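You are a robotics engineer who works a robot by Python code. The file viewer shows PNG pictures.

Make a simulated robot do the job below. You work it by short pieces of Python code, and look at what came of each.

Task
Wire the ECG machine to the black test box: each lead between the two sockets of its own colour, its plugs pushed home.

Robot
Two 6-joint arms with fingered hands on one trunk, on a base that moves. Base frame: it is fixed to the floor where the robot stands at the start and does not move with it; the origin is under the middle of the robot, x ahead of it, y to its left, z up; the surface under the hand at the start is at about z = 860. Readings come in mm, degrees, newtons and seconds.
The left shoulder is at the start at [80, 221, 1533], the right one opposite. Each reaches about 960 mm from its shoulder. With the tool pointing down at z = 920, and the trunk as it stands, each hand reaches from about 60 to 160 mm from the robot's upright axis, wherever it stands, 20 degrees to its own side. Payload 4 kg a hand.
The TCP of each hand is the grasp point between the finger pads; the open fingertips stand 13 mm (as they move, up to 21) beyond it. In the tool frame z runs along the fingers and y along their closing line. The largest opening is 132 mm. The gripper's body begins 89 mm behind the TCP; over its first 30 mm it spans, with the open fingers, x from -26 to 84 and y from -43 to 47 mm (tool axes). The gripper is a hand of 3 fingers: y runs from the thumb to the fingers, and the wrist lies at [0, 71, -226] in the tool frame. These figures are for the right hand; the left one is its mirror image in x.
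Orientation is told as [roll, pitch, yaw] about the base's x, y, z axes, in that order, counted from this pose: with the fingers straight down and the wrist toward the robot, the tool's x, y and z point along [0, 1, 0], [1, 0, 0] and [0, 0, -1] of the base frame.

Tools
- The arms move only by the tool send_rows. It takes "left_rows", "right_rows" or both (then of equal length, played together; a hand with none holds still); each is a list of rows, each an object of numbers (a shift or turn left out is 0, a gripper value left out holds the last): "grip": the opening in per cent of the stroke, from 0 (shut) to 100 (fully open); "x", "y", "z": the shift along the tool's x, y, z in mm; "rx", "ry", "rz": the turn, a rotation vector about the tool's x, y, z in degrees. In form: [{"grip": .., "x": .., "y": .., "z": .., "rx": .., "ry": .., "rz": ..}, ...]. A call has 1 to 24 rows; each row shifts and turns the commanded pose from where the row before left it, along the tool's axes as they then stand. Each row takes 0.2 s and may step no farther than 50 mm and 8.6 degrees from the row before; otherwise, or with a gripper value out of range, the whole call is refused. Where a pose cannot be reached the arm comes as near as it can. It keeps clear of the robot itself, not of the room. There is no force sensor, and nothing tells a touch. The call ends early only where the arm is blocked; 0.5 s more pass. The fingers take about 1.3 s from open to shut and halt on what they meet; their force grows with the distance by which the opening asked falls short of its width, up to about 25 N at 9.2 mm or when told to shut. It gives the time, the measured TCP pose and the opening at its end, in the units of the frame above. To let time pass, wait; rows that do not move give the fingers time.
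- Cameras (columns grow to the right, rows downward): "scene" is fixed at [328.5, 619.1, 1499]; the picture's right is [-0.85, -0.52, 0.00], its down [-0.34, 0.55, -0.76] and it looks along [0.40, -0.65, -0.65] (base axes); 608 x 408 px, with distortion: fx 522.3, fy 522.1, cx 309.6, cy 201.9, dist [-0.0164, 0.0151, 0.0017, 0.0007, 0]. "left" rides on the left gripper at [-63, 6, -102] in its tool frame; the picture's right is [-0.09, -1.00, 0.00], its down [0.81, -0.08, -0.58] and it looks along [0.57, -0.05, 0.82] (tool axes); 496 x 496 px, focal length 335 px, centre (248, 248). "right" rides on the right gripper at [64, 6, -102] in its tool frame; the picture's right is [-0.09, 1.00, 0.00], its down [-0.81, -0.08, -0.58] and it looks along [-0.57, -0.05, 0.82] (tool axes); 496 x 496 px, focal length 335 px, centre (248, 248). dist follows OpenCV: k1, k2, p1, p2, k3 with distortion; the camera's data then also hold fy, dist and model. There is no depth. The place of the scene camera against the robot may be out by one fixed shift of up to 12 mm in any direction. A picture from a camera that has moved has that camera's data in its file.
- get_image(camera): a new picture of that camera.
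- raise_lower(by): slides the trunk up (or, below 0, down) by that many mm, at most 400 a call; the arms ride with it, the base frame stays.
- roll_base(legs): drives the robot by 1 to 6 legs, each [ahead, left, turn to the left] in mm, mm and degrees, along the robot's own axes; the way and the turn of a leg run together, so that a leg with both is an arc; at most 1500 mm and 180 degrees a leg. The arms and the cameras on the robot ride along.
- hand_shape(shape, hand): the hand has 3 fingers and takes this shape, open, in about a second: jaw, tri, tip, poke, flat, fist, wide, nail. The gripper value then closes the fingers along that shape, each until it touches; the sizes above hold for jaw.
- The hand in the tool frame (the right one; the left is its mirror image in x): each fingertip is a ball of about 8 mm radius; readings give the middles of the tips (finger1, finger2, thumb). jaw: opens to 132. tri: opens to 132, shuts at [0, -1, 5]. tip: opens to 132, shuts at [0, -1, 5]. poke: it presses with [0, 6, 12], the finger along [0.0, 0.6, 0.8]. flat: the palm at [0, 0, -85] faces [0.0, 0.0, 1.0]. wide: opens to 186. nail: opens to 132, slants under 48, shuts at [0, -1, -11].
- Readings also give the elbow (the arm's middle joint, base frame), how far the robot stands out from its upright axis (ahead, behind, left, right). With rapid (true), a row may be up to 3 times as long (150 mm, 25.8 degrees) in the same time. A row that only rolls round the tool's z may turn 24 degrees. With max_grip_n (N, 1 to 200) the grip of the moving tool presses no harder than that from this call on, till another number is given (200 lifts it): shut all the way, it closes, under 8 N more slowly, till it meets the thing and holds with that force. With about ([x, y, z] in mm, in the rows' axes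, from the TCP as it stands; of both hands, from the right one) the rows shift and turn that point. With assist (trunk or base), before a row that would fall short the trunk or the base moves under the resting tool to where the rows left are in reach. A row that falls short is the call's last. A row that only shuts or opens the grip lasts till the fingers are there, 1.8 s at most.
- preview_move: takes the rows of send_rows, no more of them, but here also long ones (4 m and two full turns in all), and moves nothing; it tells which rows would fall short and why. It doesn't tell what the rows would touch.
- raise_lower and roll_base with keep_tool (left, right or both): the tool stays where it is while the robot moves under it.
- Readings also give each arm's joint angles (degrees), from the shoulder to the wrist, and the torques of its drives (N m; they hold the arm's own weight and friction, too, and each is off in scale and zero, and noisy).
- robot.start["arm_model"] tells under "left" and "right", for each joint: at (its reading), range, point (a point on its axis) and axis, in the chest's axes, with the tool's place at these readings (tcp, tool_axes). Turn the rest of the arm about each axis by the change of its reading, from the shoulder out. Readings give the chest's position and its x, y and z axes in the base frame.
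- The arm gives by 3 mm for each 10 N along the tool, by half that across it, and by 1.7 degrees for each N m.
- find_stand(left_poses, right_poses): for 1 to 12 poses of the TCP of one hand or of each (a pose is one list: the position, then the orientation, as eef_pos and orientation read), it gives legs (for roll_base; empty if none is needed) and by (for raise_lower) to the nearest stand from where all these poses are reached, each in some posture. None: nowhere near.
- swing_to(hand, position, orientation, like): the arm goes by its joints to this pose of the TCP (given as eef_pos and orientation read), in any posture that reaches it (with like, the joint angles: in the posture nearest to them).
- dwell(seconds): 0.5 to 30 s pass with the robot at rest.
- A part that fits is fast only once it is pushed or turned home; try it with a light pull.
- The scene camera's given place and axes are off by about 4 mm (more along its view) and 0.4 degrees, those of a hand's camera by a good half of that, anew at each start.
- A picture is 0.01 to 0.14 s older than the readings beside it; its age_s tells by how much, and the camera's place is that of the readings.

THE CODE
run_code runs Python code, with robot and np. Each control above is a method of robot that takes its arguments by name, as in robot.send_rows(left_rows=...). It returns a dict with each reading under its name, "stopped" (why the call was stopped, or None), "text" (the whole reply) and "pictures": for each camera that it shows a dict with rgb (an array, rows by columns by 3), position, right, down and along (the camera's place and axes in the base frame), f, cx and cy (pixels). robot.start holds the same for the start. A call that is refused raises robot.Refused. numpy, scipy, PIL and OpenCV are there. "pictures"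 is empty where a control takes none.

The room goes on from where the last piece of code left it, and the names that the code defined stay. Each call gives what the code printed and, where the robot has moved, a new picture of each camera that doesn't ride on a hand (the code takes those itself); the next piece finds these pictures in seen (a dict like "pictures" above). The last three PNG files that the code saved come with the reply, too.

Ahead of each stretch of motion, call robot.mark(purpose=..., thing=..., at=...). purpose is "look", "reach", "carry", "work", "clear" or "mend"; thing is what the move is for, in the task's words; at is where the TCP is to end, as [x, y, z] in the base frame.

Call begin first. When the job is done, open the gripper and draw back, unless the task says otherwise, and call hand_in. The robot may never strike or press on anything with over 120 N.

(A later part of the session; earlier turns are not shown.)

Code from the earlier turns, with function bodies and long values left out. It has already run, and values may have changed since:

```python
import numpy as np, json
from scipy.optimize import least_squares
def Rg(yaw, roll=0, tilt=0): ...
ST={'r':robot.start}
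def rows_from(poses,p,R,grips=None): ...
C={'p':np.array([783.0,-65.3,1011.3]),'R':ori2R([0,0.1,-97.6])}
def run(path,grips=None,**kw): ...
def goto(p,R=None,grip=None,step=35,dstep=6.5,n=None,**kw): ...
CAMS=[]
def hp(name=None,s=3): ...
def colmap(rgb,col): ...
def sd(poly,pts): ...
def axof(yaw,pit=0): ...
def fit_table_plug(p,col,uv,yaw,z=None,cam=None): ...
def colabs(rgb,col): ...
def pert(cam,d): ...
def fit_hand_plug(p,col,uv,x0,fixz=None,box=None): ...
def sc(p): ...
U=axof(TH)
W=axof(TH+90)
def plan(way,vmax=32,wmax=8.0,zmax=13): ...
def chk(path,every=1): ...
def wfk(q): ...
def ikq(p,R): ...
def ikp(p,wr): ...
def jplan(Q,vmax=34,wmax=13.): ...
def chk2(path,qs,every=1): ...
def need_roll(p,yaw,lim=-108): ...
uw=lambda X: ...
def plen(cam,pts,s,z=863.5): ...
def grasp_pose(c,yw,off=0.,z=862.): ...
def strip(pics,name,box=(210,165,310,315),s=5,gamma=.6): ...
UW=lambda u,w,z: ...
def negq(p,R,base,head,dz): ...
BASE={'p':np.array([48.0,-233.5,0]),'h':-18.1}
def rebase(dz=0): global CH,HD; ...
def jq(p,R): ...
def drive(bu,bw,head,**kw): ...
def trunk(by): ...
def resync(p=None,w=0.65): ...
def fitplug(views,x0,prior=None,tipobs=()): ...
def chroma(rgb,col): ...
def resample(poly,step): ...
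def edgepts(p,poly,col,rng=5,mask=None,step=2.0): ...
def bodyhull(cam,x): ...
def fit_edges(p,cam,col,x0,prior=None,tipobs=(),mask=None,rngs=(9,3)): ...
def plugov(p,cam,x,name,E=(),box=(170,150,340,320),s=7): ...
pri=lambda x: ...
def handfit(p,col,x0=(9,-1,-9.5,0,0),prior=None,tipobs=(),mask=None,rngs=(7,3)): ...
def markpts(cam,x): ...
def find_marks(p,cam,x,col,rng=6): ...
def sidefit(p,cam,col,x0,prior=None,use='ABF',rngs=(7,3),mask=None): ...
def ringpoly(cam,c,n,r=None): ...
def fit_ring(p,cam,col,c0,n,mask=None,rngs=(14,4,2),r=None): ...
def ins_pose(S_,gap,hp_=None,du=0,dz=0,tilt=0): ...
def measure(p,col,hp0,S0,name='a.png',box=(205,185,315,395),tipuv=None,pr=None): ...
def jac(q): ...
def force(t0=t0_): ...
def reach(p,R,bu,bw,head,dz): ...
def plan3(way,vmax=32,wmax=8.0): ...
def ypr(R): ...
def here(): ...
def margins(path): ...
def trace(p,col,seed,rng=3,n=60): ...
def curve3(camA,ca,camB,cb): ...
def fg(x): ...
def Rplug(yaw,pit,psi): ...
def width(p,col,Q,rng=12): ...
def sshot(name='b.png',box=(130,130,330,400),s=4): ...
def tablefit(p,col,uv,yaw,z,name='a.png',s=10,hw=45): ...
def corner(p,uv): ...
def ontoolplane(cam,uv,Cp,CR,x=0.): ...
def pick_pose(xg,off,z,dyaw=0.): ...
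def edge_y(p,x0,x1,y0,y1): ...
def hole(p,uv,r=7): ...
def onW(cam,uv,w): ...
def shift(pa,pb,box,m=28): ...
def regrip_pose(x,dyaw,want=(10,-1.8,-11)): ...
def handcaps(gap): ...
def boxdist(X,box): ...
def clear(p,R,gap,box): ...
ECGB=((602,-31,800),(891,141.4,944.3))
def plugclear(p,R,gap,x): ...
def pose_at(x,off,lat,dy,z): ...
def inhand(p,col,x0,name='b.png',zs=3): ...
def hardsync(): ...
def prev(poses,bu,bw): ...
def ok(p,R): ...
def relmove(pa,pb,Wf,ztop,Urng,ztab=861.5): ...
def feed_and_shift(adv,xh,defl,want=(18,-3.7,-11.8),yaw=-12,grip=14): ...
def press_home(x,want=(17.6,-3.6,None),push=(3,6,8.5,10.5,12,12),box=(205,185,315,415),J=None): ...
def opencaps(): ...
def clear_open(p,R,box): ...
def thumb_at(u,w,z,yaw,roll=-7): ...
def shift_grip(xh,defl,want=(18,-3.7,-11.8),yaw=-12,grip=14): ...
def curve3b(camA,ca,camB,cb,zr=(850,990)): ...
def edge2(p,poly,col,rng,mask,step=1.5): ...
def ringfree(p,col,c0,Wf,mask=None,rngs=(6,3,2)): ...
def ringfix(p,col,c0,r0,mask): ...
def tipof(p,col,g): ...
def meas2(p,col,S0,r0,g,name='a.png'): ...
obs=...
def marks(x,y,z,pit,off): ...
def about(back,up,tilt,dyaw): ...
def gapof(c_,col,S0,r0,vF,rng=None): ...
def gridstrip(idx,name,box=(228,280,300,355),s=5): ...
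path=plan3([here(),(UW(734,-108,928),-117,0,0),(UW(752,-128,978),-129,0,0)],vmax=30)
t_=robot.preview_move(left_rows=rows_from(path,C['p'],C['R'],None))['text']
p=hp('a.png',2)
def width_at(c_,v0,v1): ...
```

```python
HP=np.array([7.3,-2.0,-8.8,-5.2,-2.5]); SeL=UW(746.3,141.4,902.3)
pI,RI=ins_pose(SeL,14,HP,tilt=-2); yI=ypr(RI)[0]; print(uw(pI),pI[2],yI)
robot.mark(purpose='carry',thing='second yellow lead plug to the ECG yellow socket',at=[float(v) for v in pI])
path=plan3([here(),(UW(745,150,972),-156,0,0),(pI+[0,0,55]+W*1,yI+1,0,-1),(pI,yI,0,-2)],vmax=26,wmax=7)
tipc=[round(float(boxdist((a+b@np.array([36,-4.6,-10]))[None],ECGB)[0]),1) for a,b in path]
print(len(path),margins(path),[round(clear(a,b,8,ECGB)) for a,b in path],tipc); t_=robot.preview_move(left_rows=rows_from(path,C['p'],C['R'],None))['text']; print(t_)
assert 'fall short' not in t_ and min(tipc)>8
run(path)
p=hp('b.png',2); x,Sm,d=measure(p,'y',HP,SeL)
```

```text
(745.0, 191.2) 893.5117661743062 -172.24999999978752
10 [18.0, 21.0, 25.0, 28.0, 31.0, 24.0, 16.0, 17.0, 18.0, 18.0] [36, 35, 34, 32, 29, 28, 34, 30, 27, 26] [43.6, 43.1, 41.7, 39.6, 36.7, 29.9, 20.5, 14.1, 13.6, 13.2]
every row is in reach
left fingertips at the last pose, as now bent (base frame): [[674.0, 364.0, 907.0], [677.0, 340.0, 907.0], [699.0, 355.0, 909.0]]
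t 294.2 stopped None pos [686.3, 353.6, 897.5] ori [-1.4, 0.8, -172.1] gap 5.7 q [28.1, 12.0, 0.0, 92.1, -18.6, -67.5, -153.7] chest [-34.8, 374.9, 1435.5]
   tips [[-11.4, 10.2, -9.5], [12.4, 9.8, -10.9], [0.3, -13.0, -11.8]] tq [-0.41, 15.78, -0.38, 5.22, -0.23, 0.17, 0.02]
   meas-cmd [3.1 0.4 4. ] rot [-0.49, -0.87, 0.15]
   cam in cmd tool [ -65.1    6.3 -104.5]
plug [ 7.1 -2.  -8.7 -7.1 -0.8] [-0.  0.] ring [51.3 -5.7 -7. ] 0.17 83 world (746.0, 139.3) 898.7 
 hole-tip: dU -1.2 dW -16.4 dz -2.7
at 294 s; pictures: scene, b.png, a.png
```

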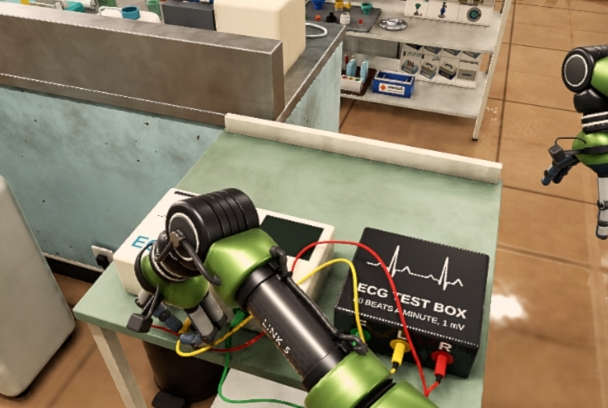

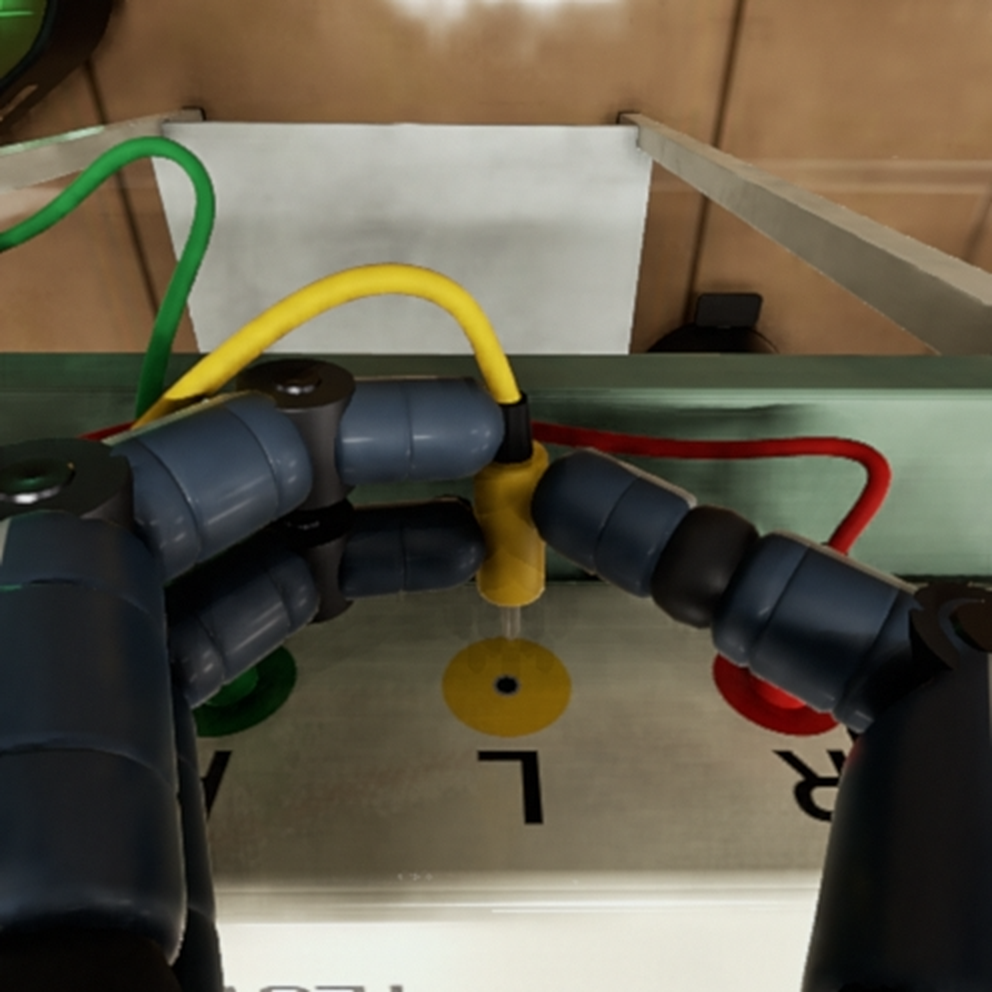

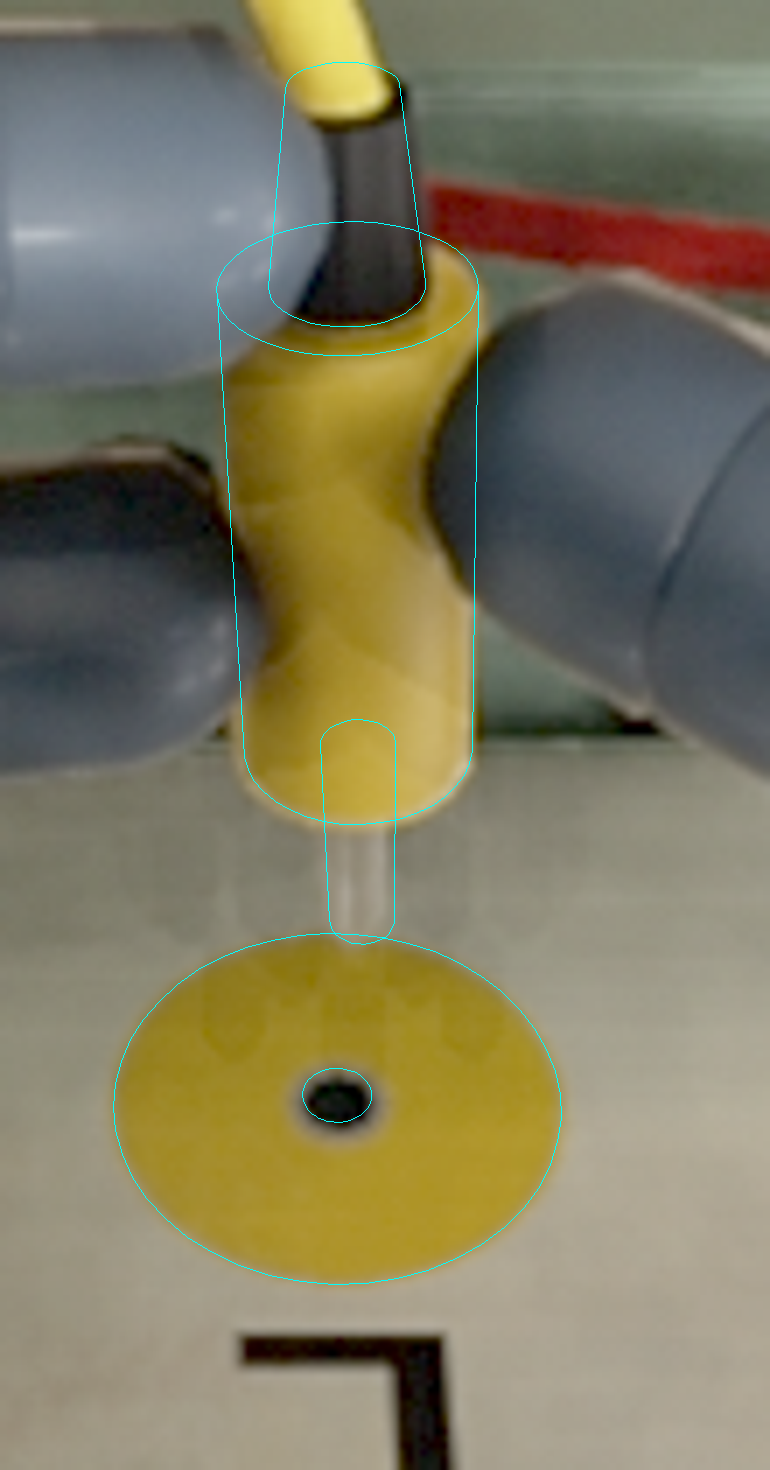

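```python
HP=np.array([7.1,-2.0,-8.7,-6.3,-1.])
robot.mark(purpose='work',thing='second yellow lead plug into the ECG yellow socket',at=[float(v) for v in C['p']-W*29+[0,0,-2]])
pa=p; tipT=HP[:3]+28*axof(HP[3],HP[4]); Rn=Rg(-173.2,0,-2)
goto(C['p']+C['R']@tipT-Rn@tipT-W*13.5-U*0.9+[0,0,-1.8],Rn,n=3)
p=hp('b.png',2); x,Sm,d=measure(p,'y',HP,Sm)
```

```text
t 295.1 stopped None pos [688.3, 339.3, 895.8] ori [-1.5, 0.6, -173.1] gap 5.7 q [26.8, 13.0, 0.0, 90.5, -18.8, -67.1, -153.4] chest [-34.6, 374.5, 1435.4]
   tips [[-11.4, 10.2, -9.5], [12.4, 9.8, -10.9], [0.3, -13.0, -11.8]] tq [0.33, 17.43, -0.5, 4.74, -0.16, 0.13, 0.01]
   meas-cmd [ 2.4 -0.7  4.1] rot [-0.42, -0.66, 0.1]
   cam in cmd tool [ -64.8    4.9 -102.3]
plug [ 7.1 -1.9 -8.7 -6.2 -1. ] [ 0. -0.] ring [37.8 -5.3 -9. ] 0.16 79 world (745.9, 139.3) 899.4 
 hole-tip: dU 0.0 dW -2.9 dz -0.3
at 295 s; pictures: scene, b.png, a.png
```

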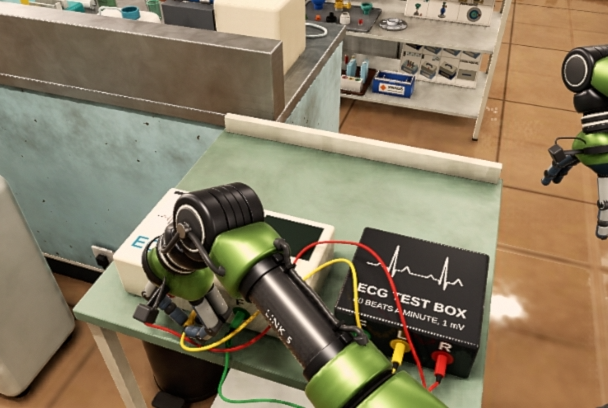

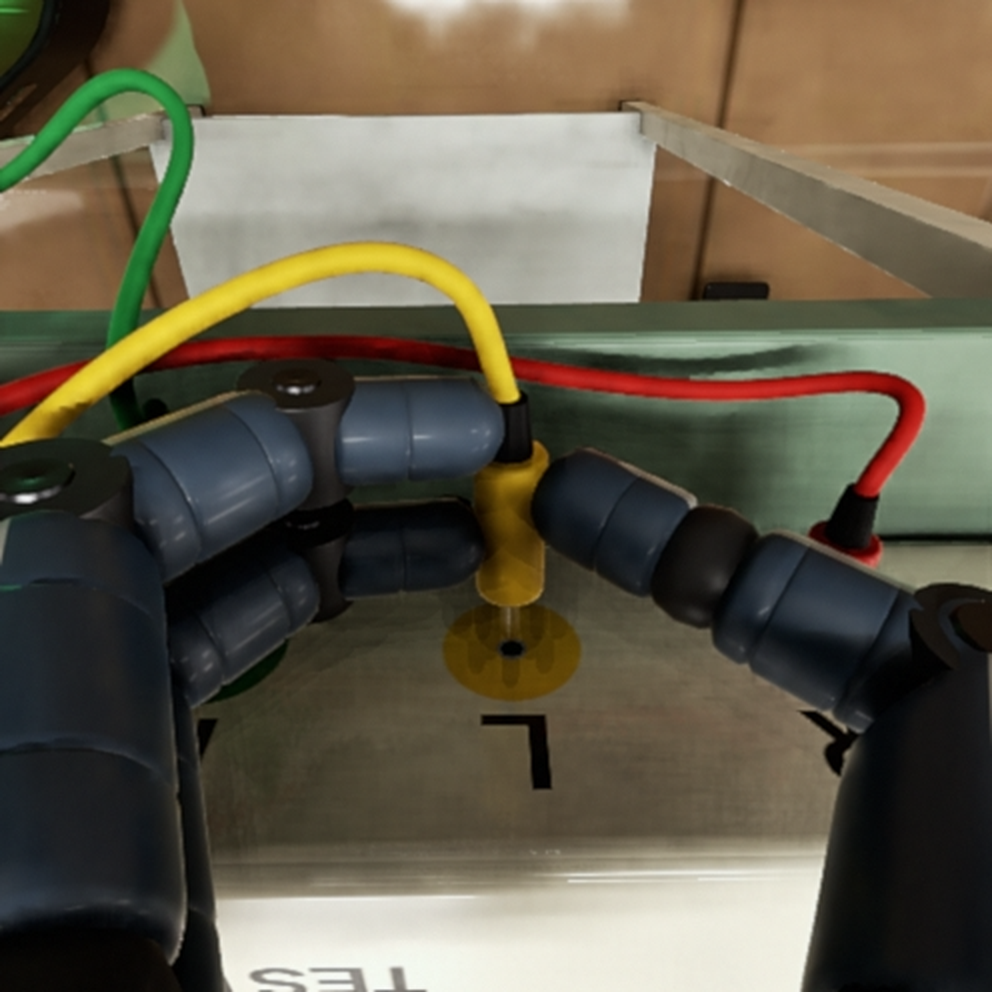

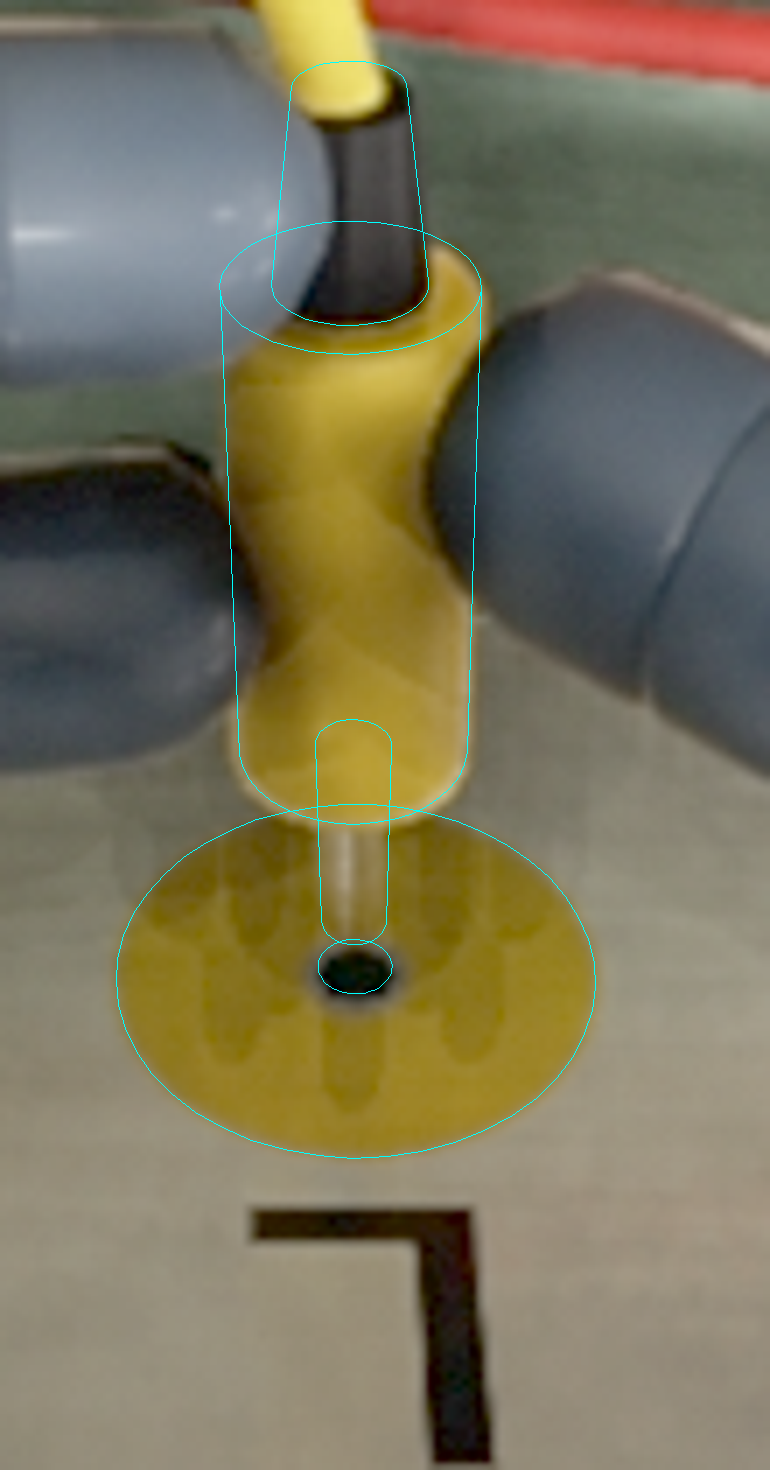

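```python
pa=p; J0=np.array(ST['r']['left_joint torques']); p0=C['p'].copy(); R_=C['R']
run([(p0-W*3.2+U*.1+[0,0,-.15],R_),(p0-W*6+U*.2+[0,0,-.3],R_)])
p=hp('b.png',2); force(J0); x,Sm,d=measure(p,'y',HP,Sm,name='c.png')
strip([pa,p],'a.png',box=(218,180,300,355),s=7,gamma=.6)
```

```text
t 295.8 stopped None pos [690.5, 334.6, 894.7] ori [-1.5, 0.6, -173.1] gap 5.7 q [26.2, 13.5, 0.0, 89.7, -19.2, -67.1, -152.7] chest [-34.6, 374.6, 1435.4]
   tips [[-11.8, 9.4, -11.6], [12.4, 9.8, -10.9], [0.3, -13.0, -11.8]] tq [-0.45, 17.87, -0.43, 5.0, 0.0, 0.13, -0.11]
   meas-cmd [3.  0.4 3.3] rot [-0.42, -0.66, 0.1]
   cam in cmd tool [ -65.1    4.  -103.6]
   F(U,W,z) -0.8 -1.0 0.9
plug [ 7.1 -1.8 -8.8 -6.3 -1.3] [ 0. -0.] ring [31.6 -4.5 -9.5] 0.15 77 world (745.9, 139.5) 899.8 
 hole-tip: dU -0.1 dW 3.4 dz 0.2
at 296 s; pictures: scene, b.png, c.png, a.png
```

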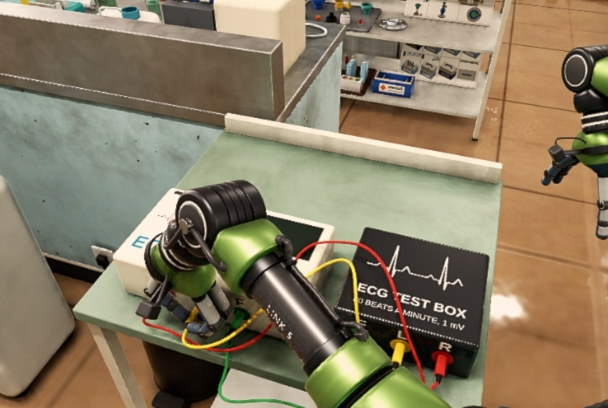

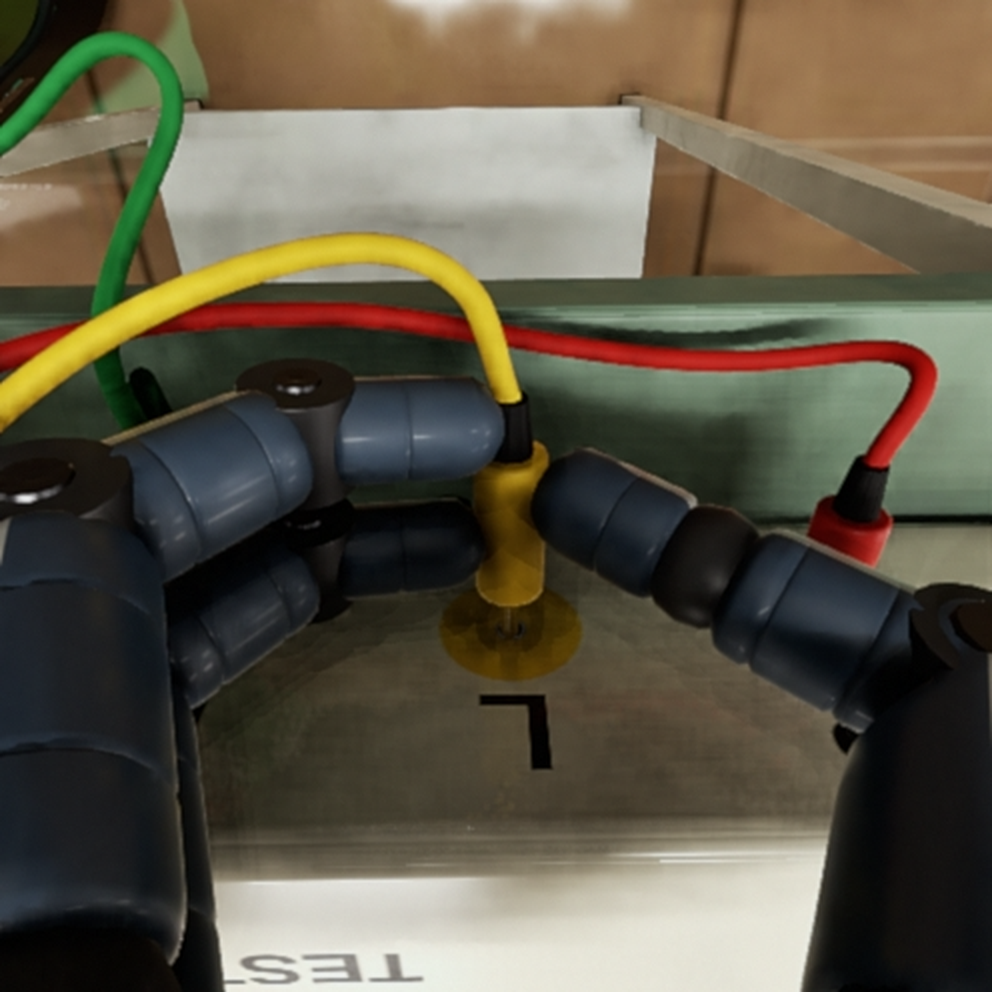

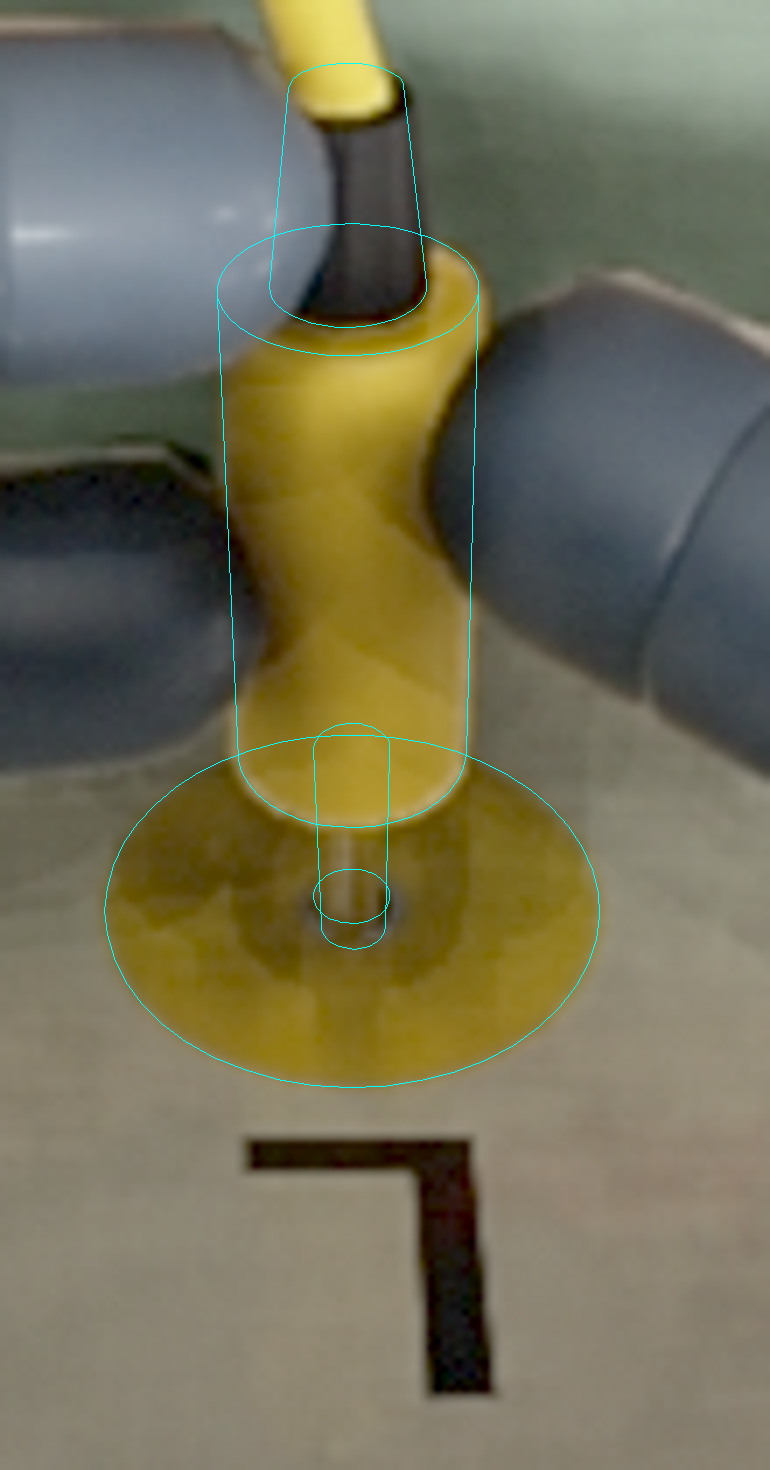

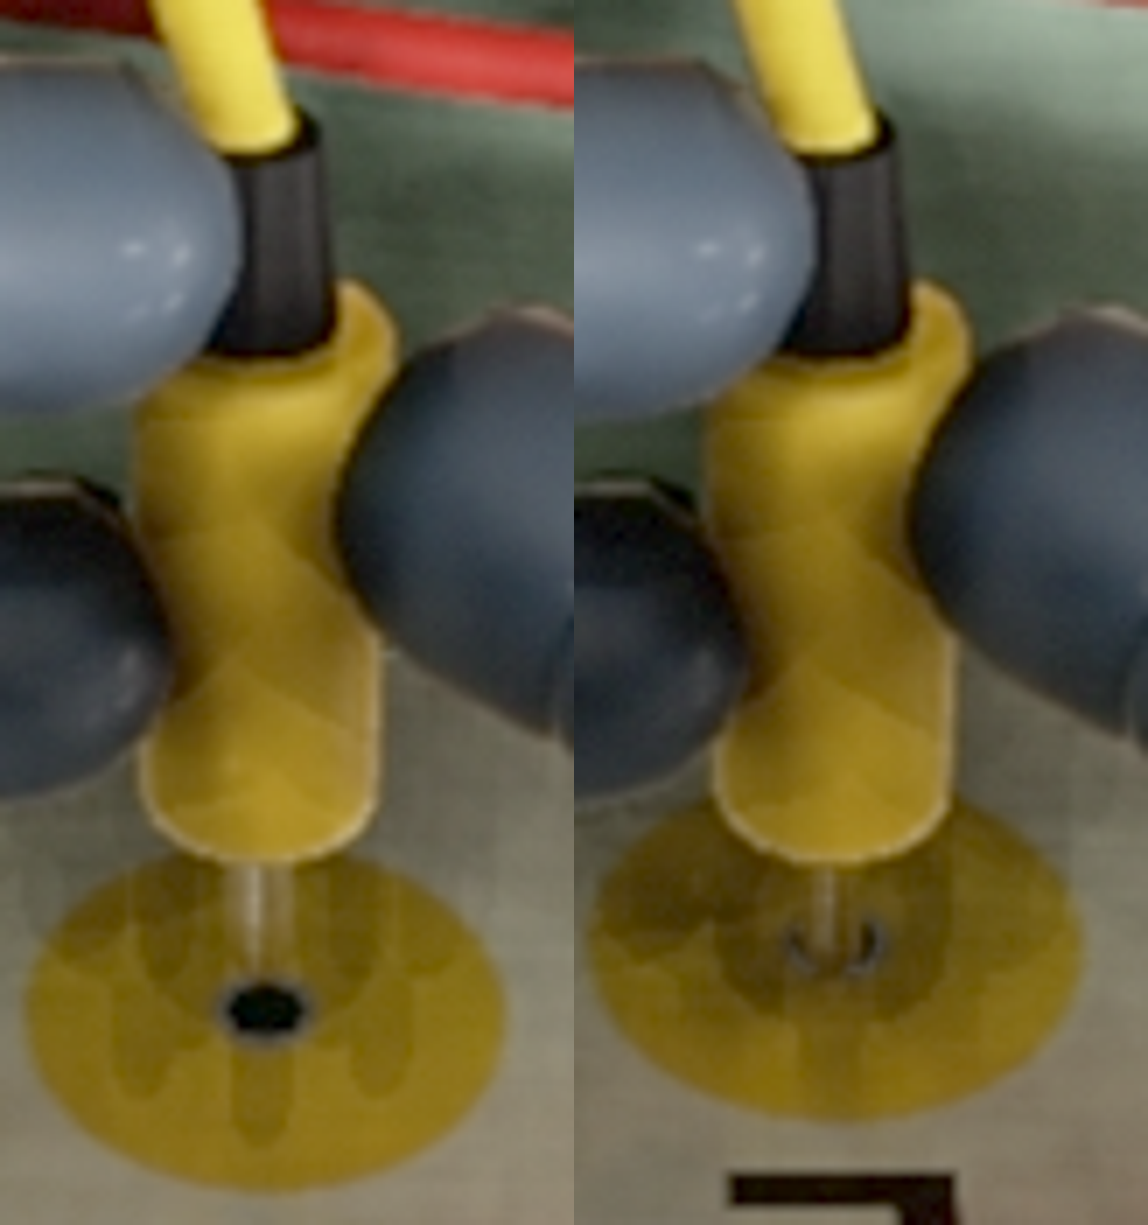

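```python
pa=p; p0=C['p'].copy(); R_=C['R']
run([(p0+[0,0,-1.2]-W*.4+U*.1,R_),(p0+[0,0,-1.3]-W*2.6+U*.2,R_)])
p=hp('b.png',2); force(J0); x,Sm,d=measure(p,'y',HP,Sm,name='c.png')
strip([pa,p],'a.png',box=(218,180,300,355),s=7,gamma=.5)
```

```text
t 296.4 stopped None pos [690.2, 334.7, 893.4] ori [-1.5, 0.6, -173.1] gap 5.7 q [26.0, 13.8, 0.0, 89.1, -19.4, -66.8, -152.4] chest [-34.7, 374.8, 1435.5]
   tips [[-11.8, 9.4, -11.6], [12.4, 9.8, -10.9], [0.3, -13.0, -11.8]] tq [-0.64, 18.43, -0.41, 5.73, 0.07, 0.42, 0.1]
   meas-cmd [2.  2.9 3.3] rot [-0.42, -0.66, 0.1]
   cam in cmd tool [ -65.2    4.3 -102.2]
   F(U,W,z) -1.1 -1.4 2.3
plug [ 6.7 -1.7 -9.  -6.1 -1.2] [-0.  0.] ring [ 29.6  -3.9 -10.8] 0.15 78 world (745.7, 138.8) 899.8 
 hole-tip: dU -0.3 dW 4.9 dz 1.3
at 296 s; pictures: scene, b.png, c.png, a.png
```

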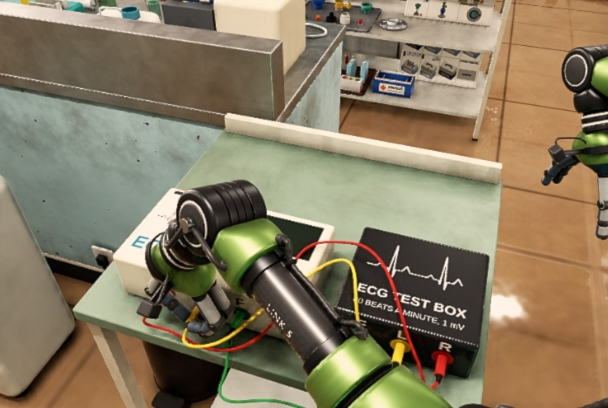

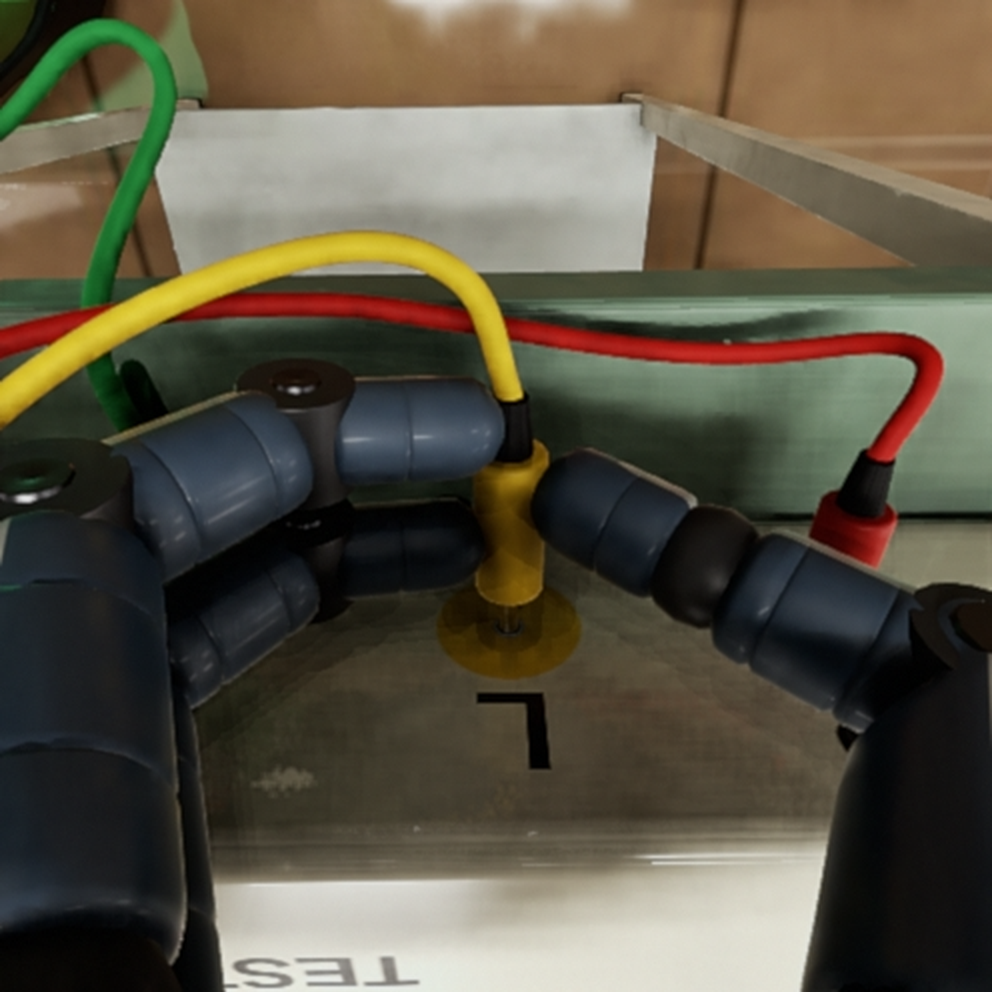

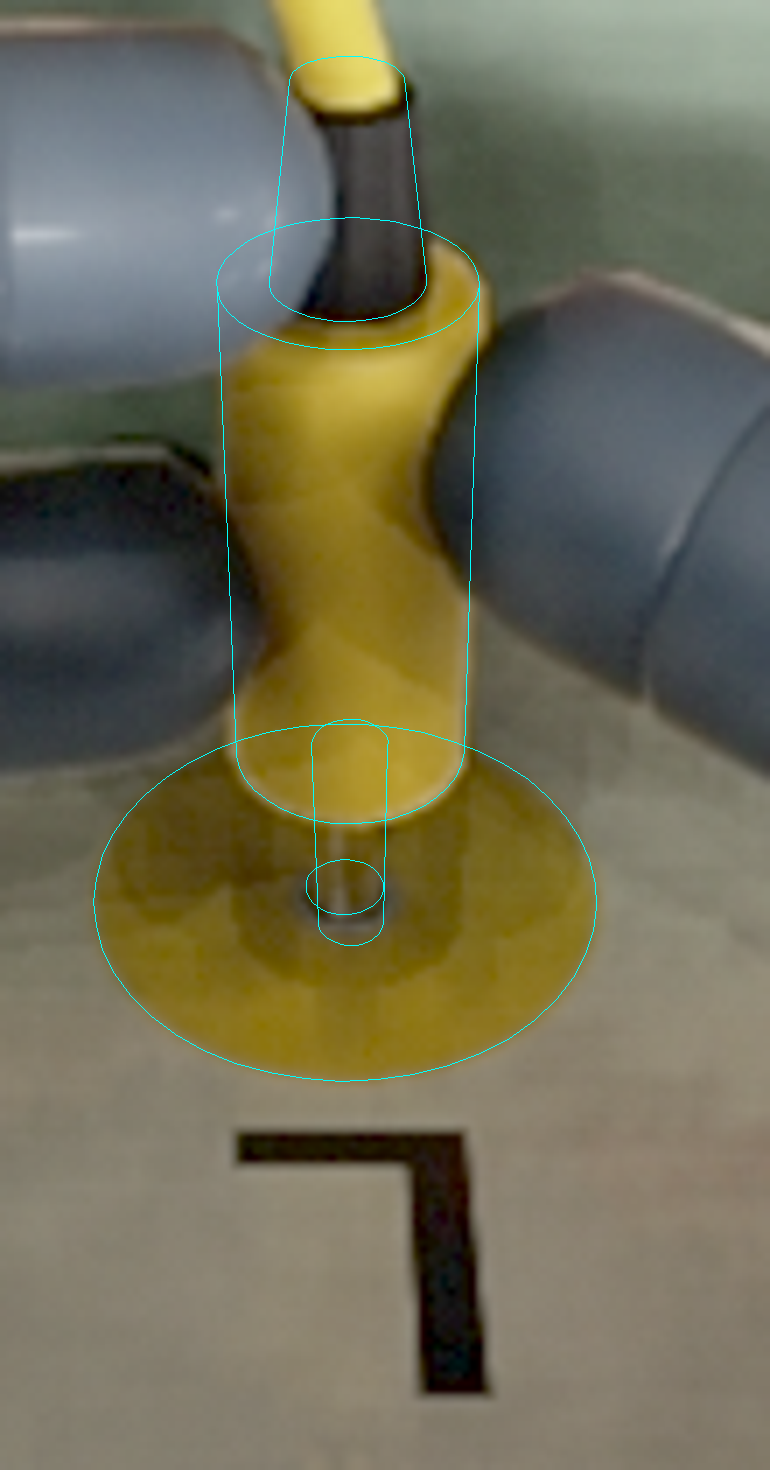

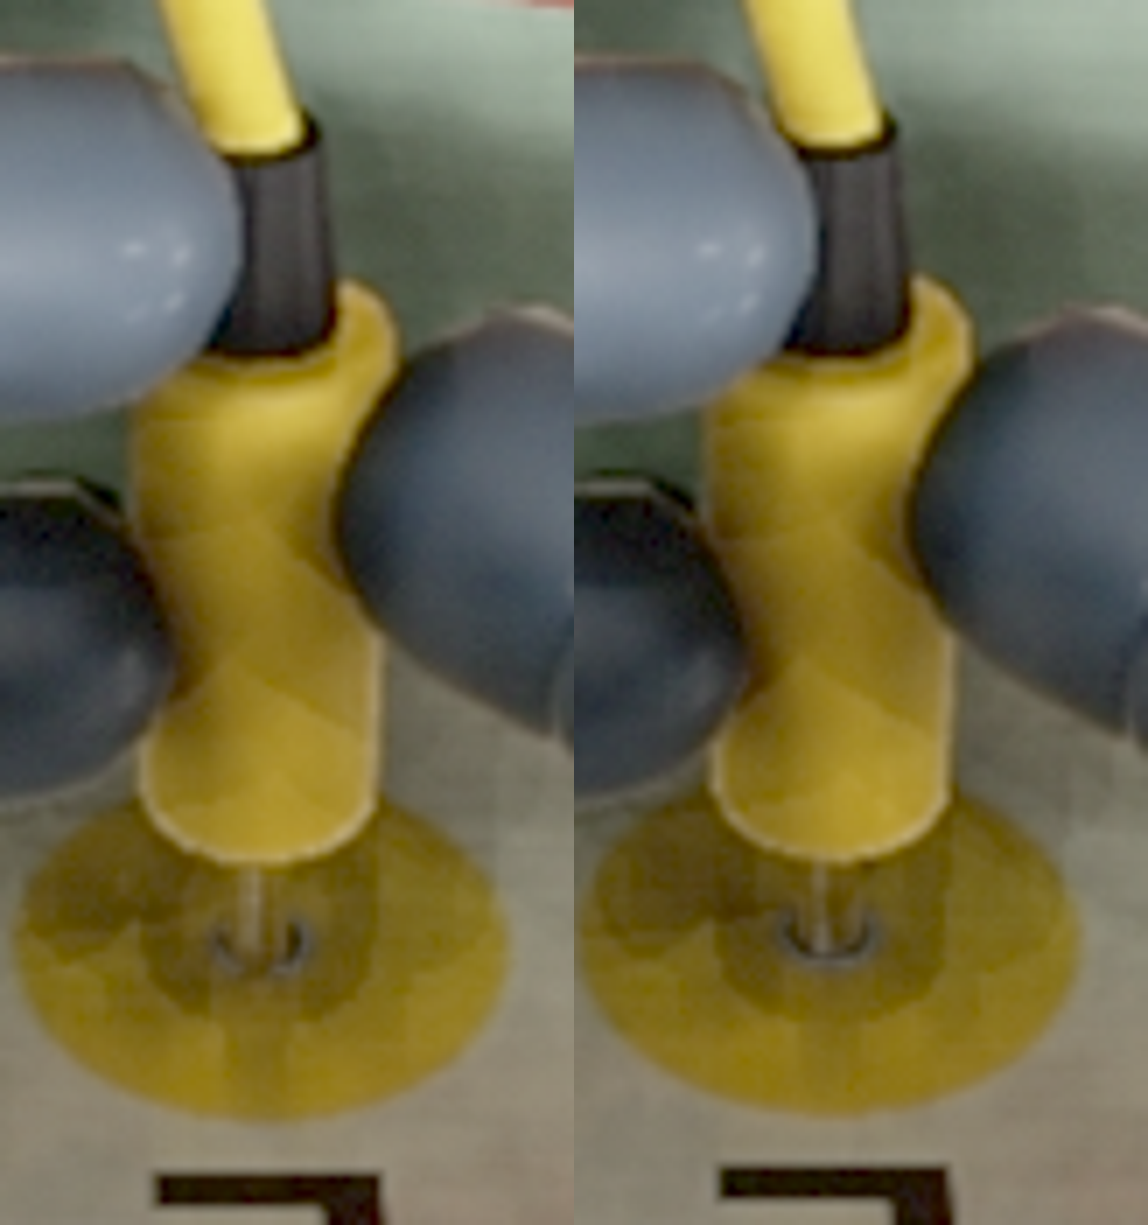

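```python
pa=p; p0=C['p'].copy(); R_=C['R']
run([(p0+[0,0,.6]-W*.6-U*.1,R_),(p0+[0,0,.6]-W*3.4-U*.2,R_)])
p=hp('b.png',2); force(J0); x,Sm,d=measure(p,'y',HP,Sm,name='c.png')
strip([pa,p],'a.png',box=(218,180,300,355),s=7,gamma=.5)
```

```text
t 297.1 stopped None pos [691.7, 330.4, 894.5] ori [-1.5, 0.6, -173.1] gap 5.7 q [25.7, 14.0, 0.0, 89.0, -19.6, -67.0, -152.1] chest [-34.8, 375.4, 1435.5]
   tips [[-11.8, 9.4, -11.6], [12.4, 9.8, -10.9], [0.3, -13.0, -11.8]] tq [-2.47, 18.72, 0.25, 4.93, 0.37, 0.31, 0.2]
   meas-cmd [2.9 2.  3.8] rot [-0.42, -0.66, 0.1]
   cam in cmd tool [ -67.3    4.6 -103.1]
   F(U,W,z) -1.1 -4.8 0.4
plug [ 6.7 -1.6 -8.5 -6.8 -0.1] [-0.  0.] ring [28.5 -3.8 -9.6] 0.2 77 world (745.6, 136.6) 899.3 
 hole-tip: dU -0.5 dW 6.0 dz 1.2
at 297 s; pictures: scene, b.png, c.png, a.png
```

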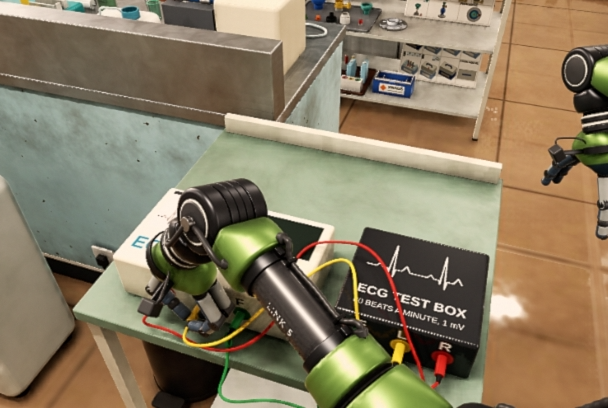

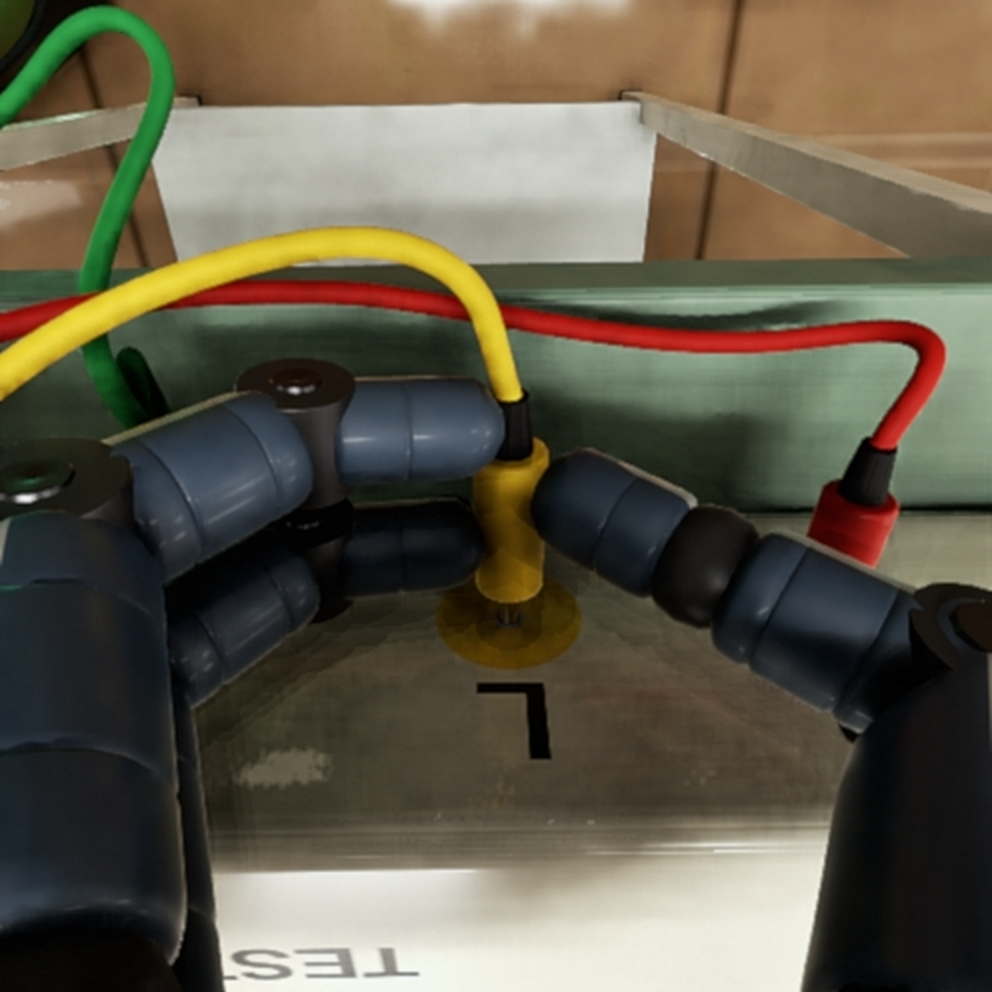

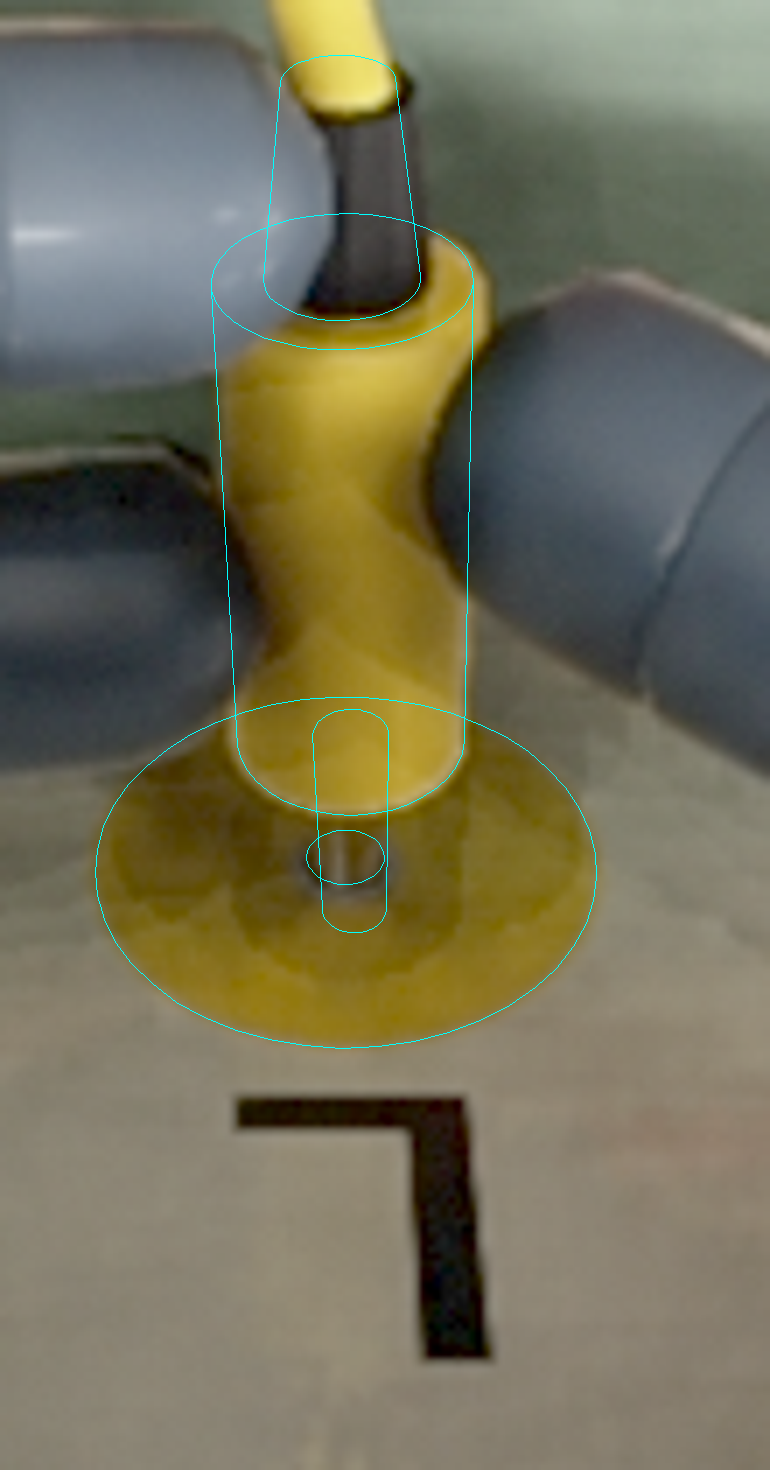

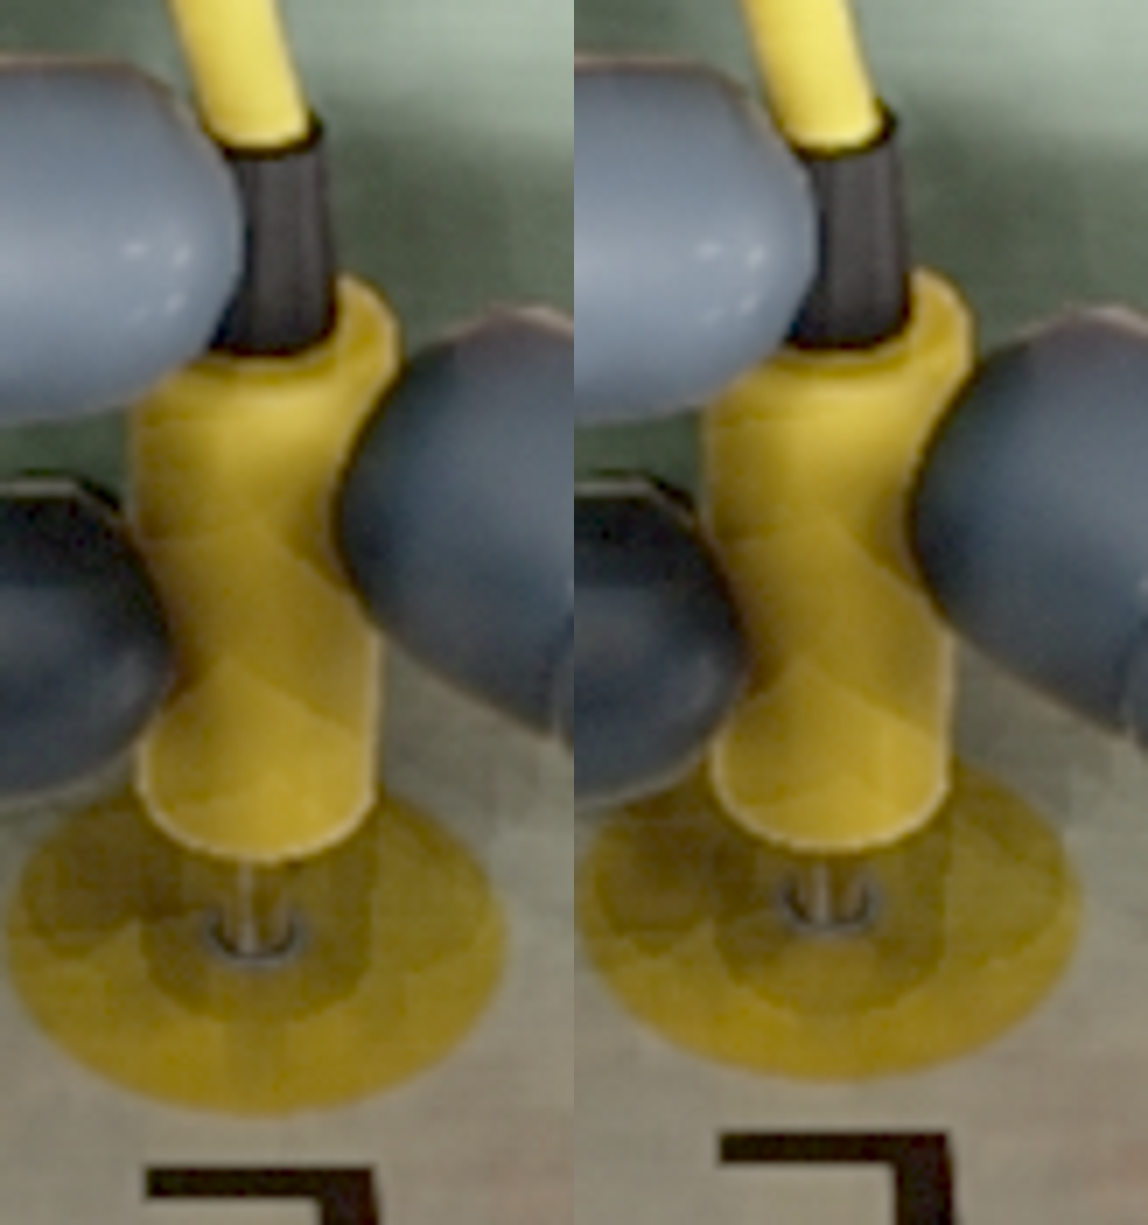

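```python
pa=p; p0=C['p'].copy(); R_=C['R']
run([(p0+[0,0,-.3]-W*1.2-U*.3,R_),(p0+[0,0,-.4]-W*3.3-U*.4,R_)])
p=hp('b.png',2); force(J0); x,Sm,d=measure(p,'y',HP,Sm,name='c.png')
strip([pa,p],'a.png',box=(218,180,300,355),s=7,gamma=.5)
```

```text
t 297.8 stopped None pos [692.5, 326.4, 893.2] ori [-1.5, 0.6, -173.1] gap 5.6 q [25.3, 14.2, 0.0, 88.7, -19.8, -67.0, -151.7] chest [-34.7, 375.3, 1435.5]
   tips [[-11.8, 9.4, -11.6], [12.4, 9.8, -10.9], [0.3, -13.0, -11.8]] tq [-2.73, 19.37, -0.58, 4.99, 0.56, 0.41, 0.19]
   meas-cmd [3.3 1.3 2.9] rot [-0.42, -0.66, 0.1]
   cam in cmd tool [ -67.1    5.5 -104.9]
   F(U,W,z) -0.5 -5.7 0.3
plug [ 6.3 -1.7 -8.8 -7.  -0.7] [-0.  0.] ring [25.1 -4.  -9.6] 0.17 69 world (745.7, 136.7) 899.0 
 hole-tip: dU -0.2 dW 9.1 dz 0.8
at 298 s; pictures: scene, b.png, c.png, a.png
```

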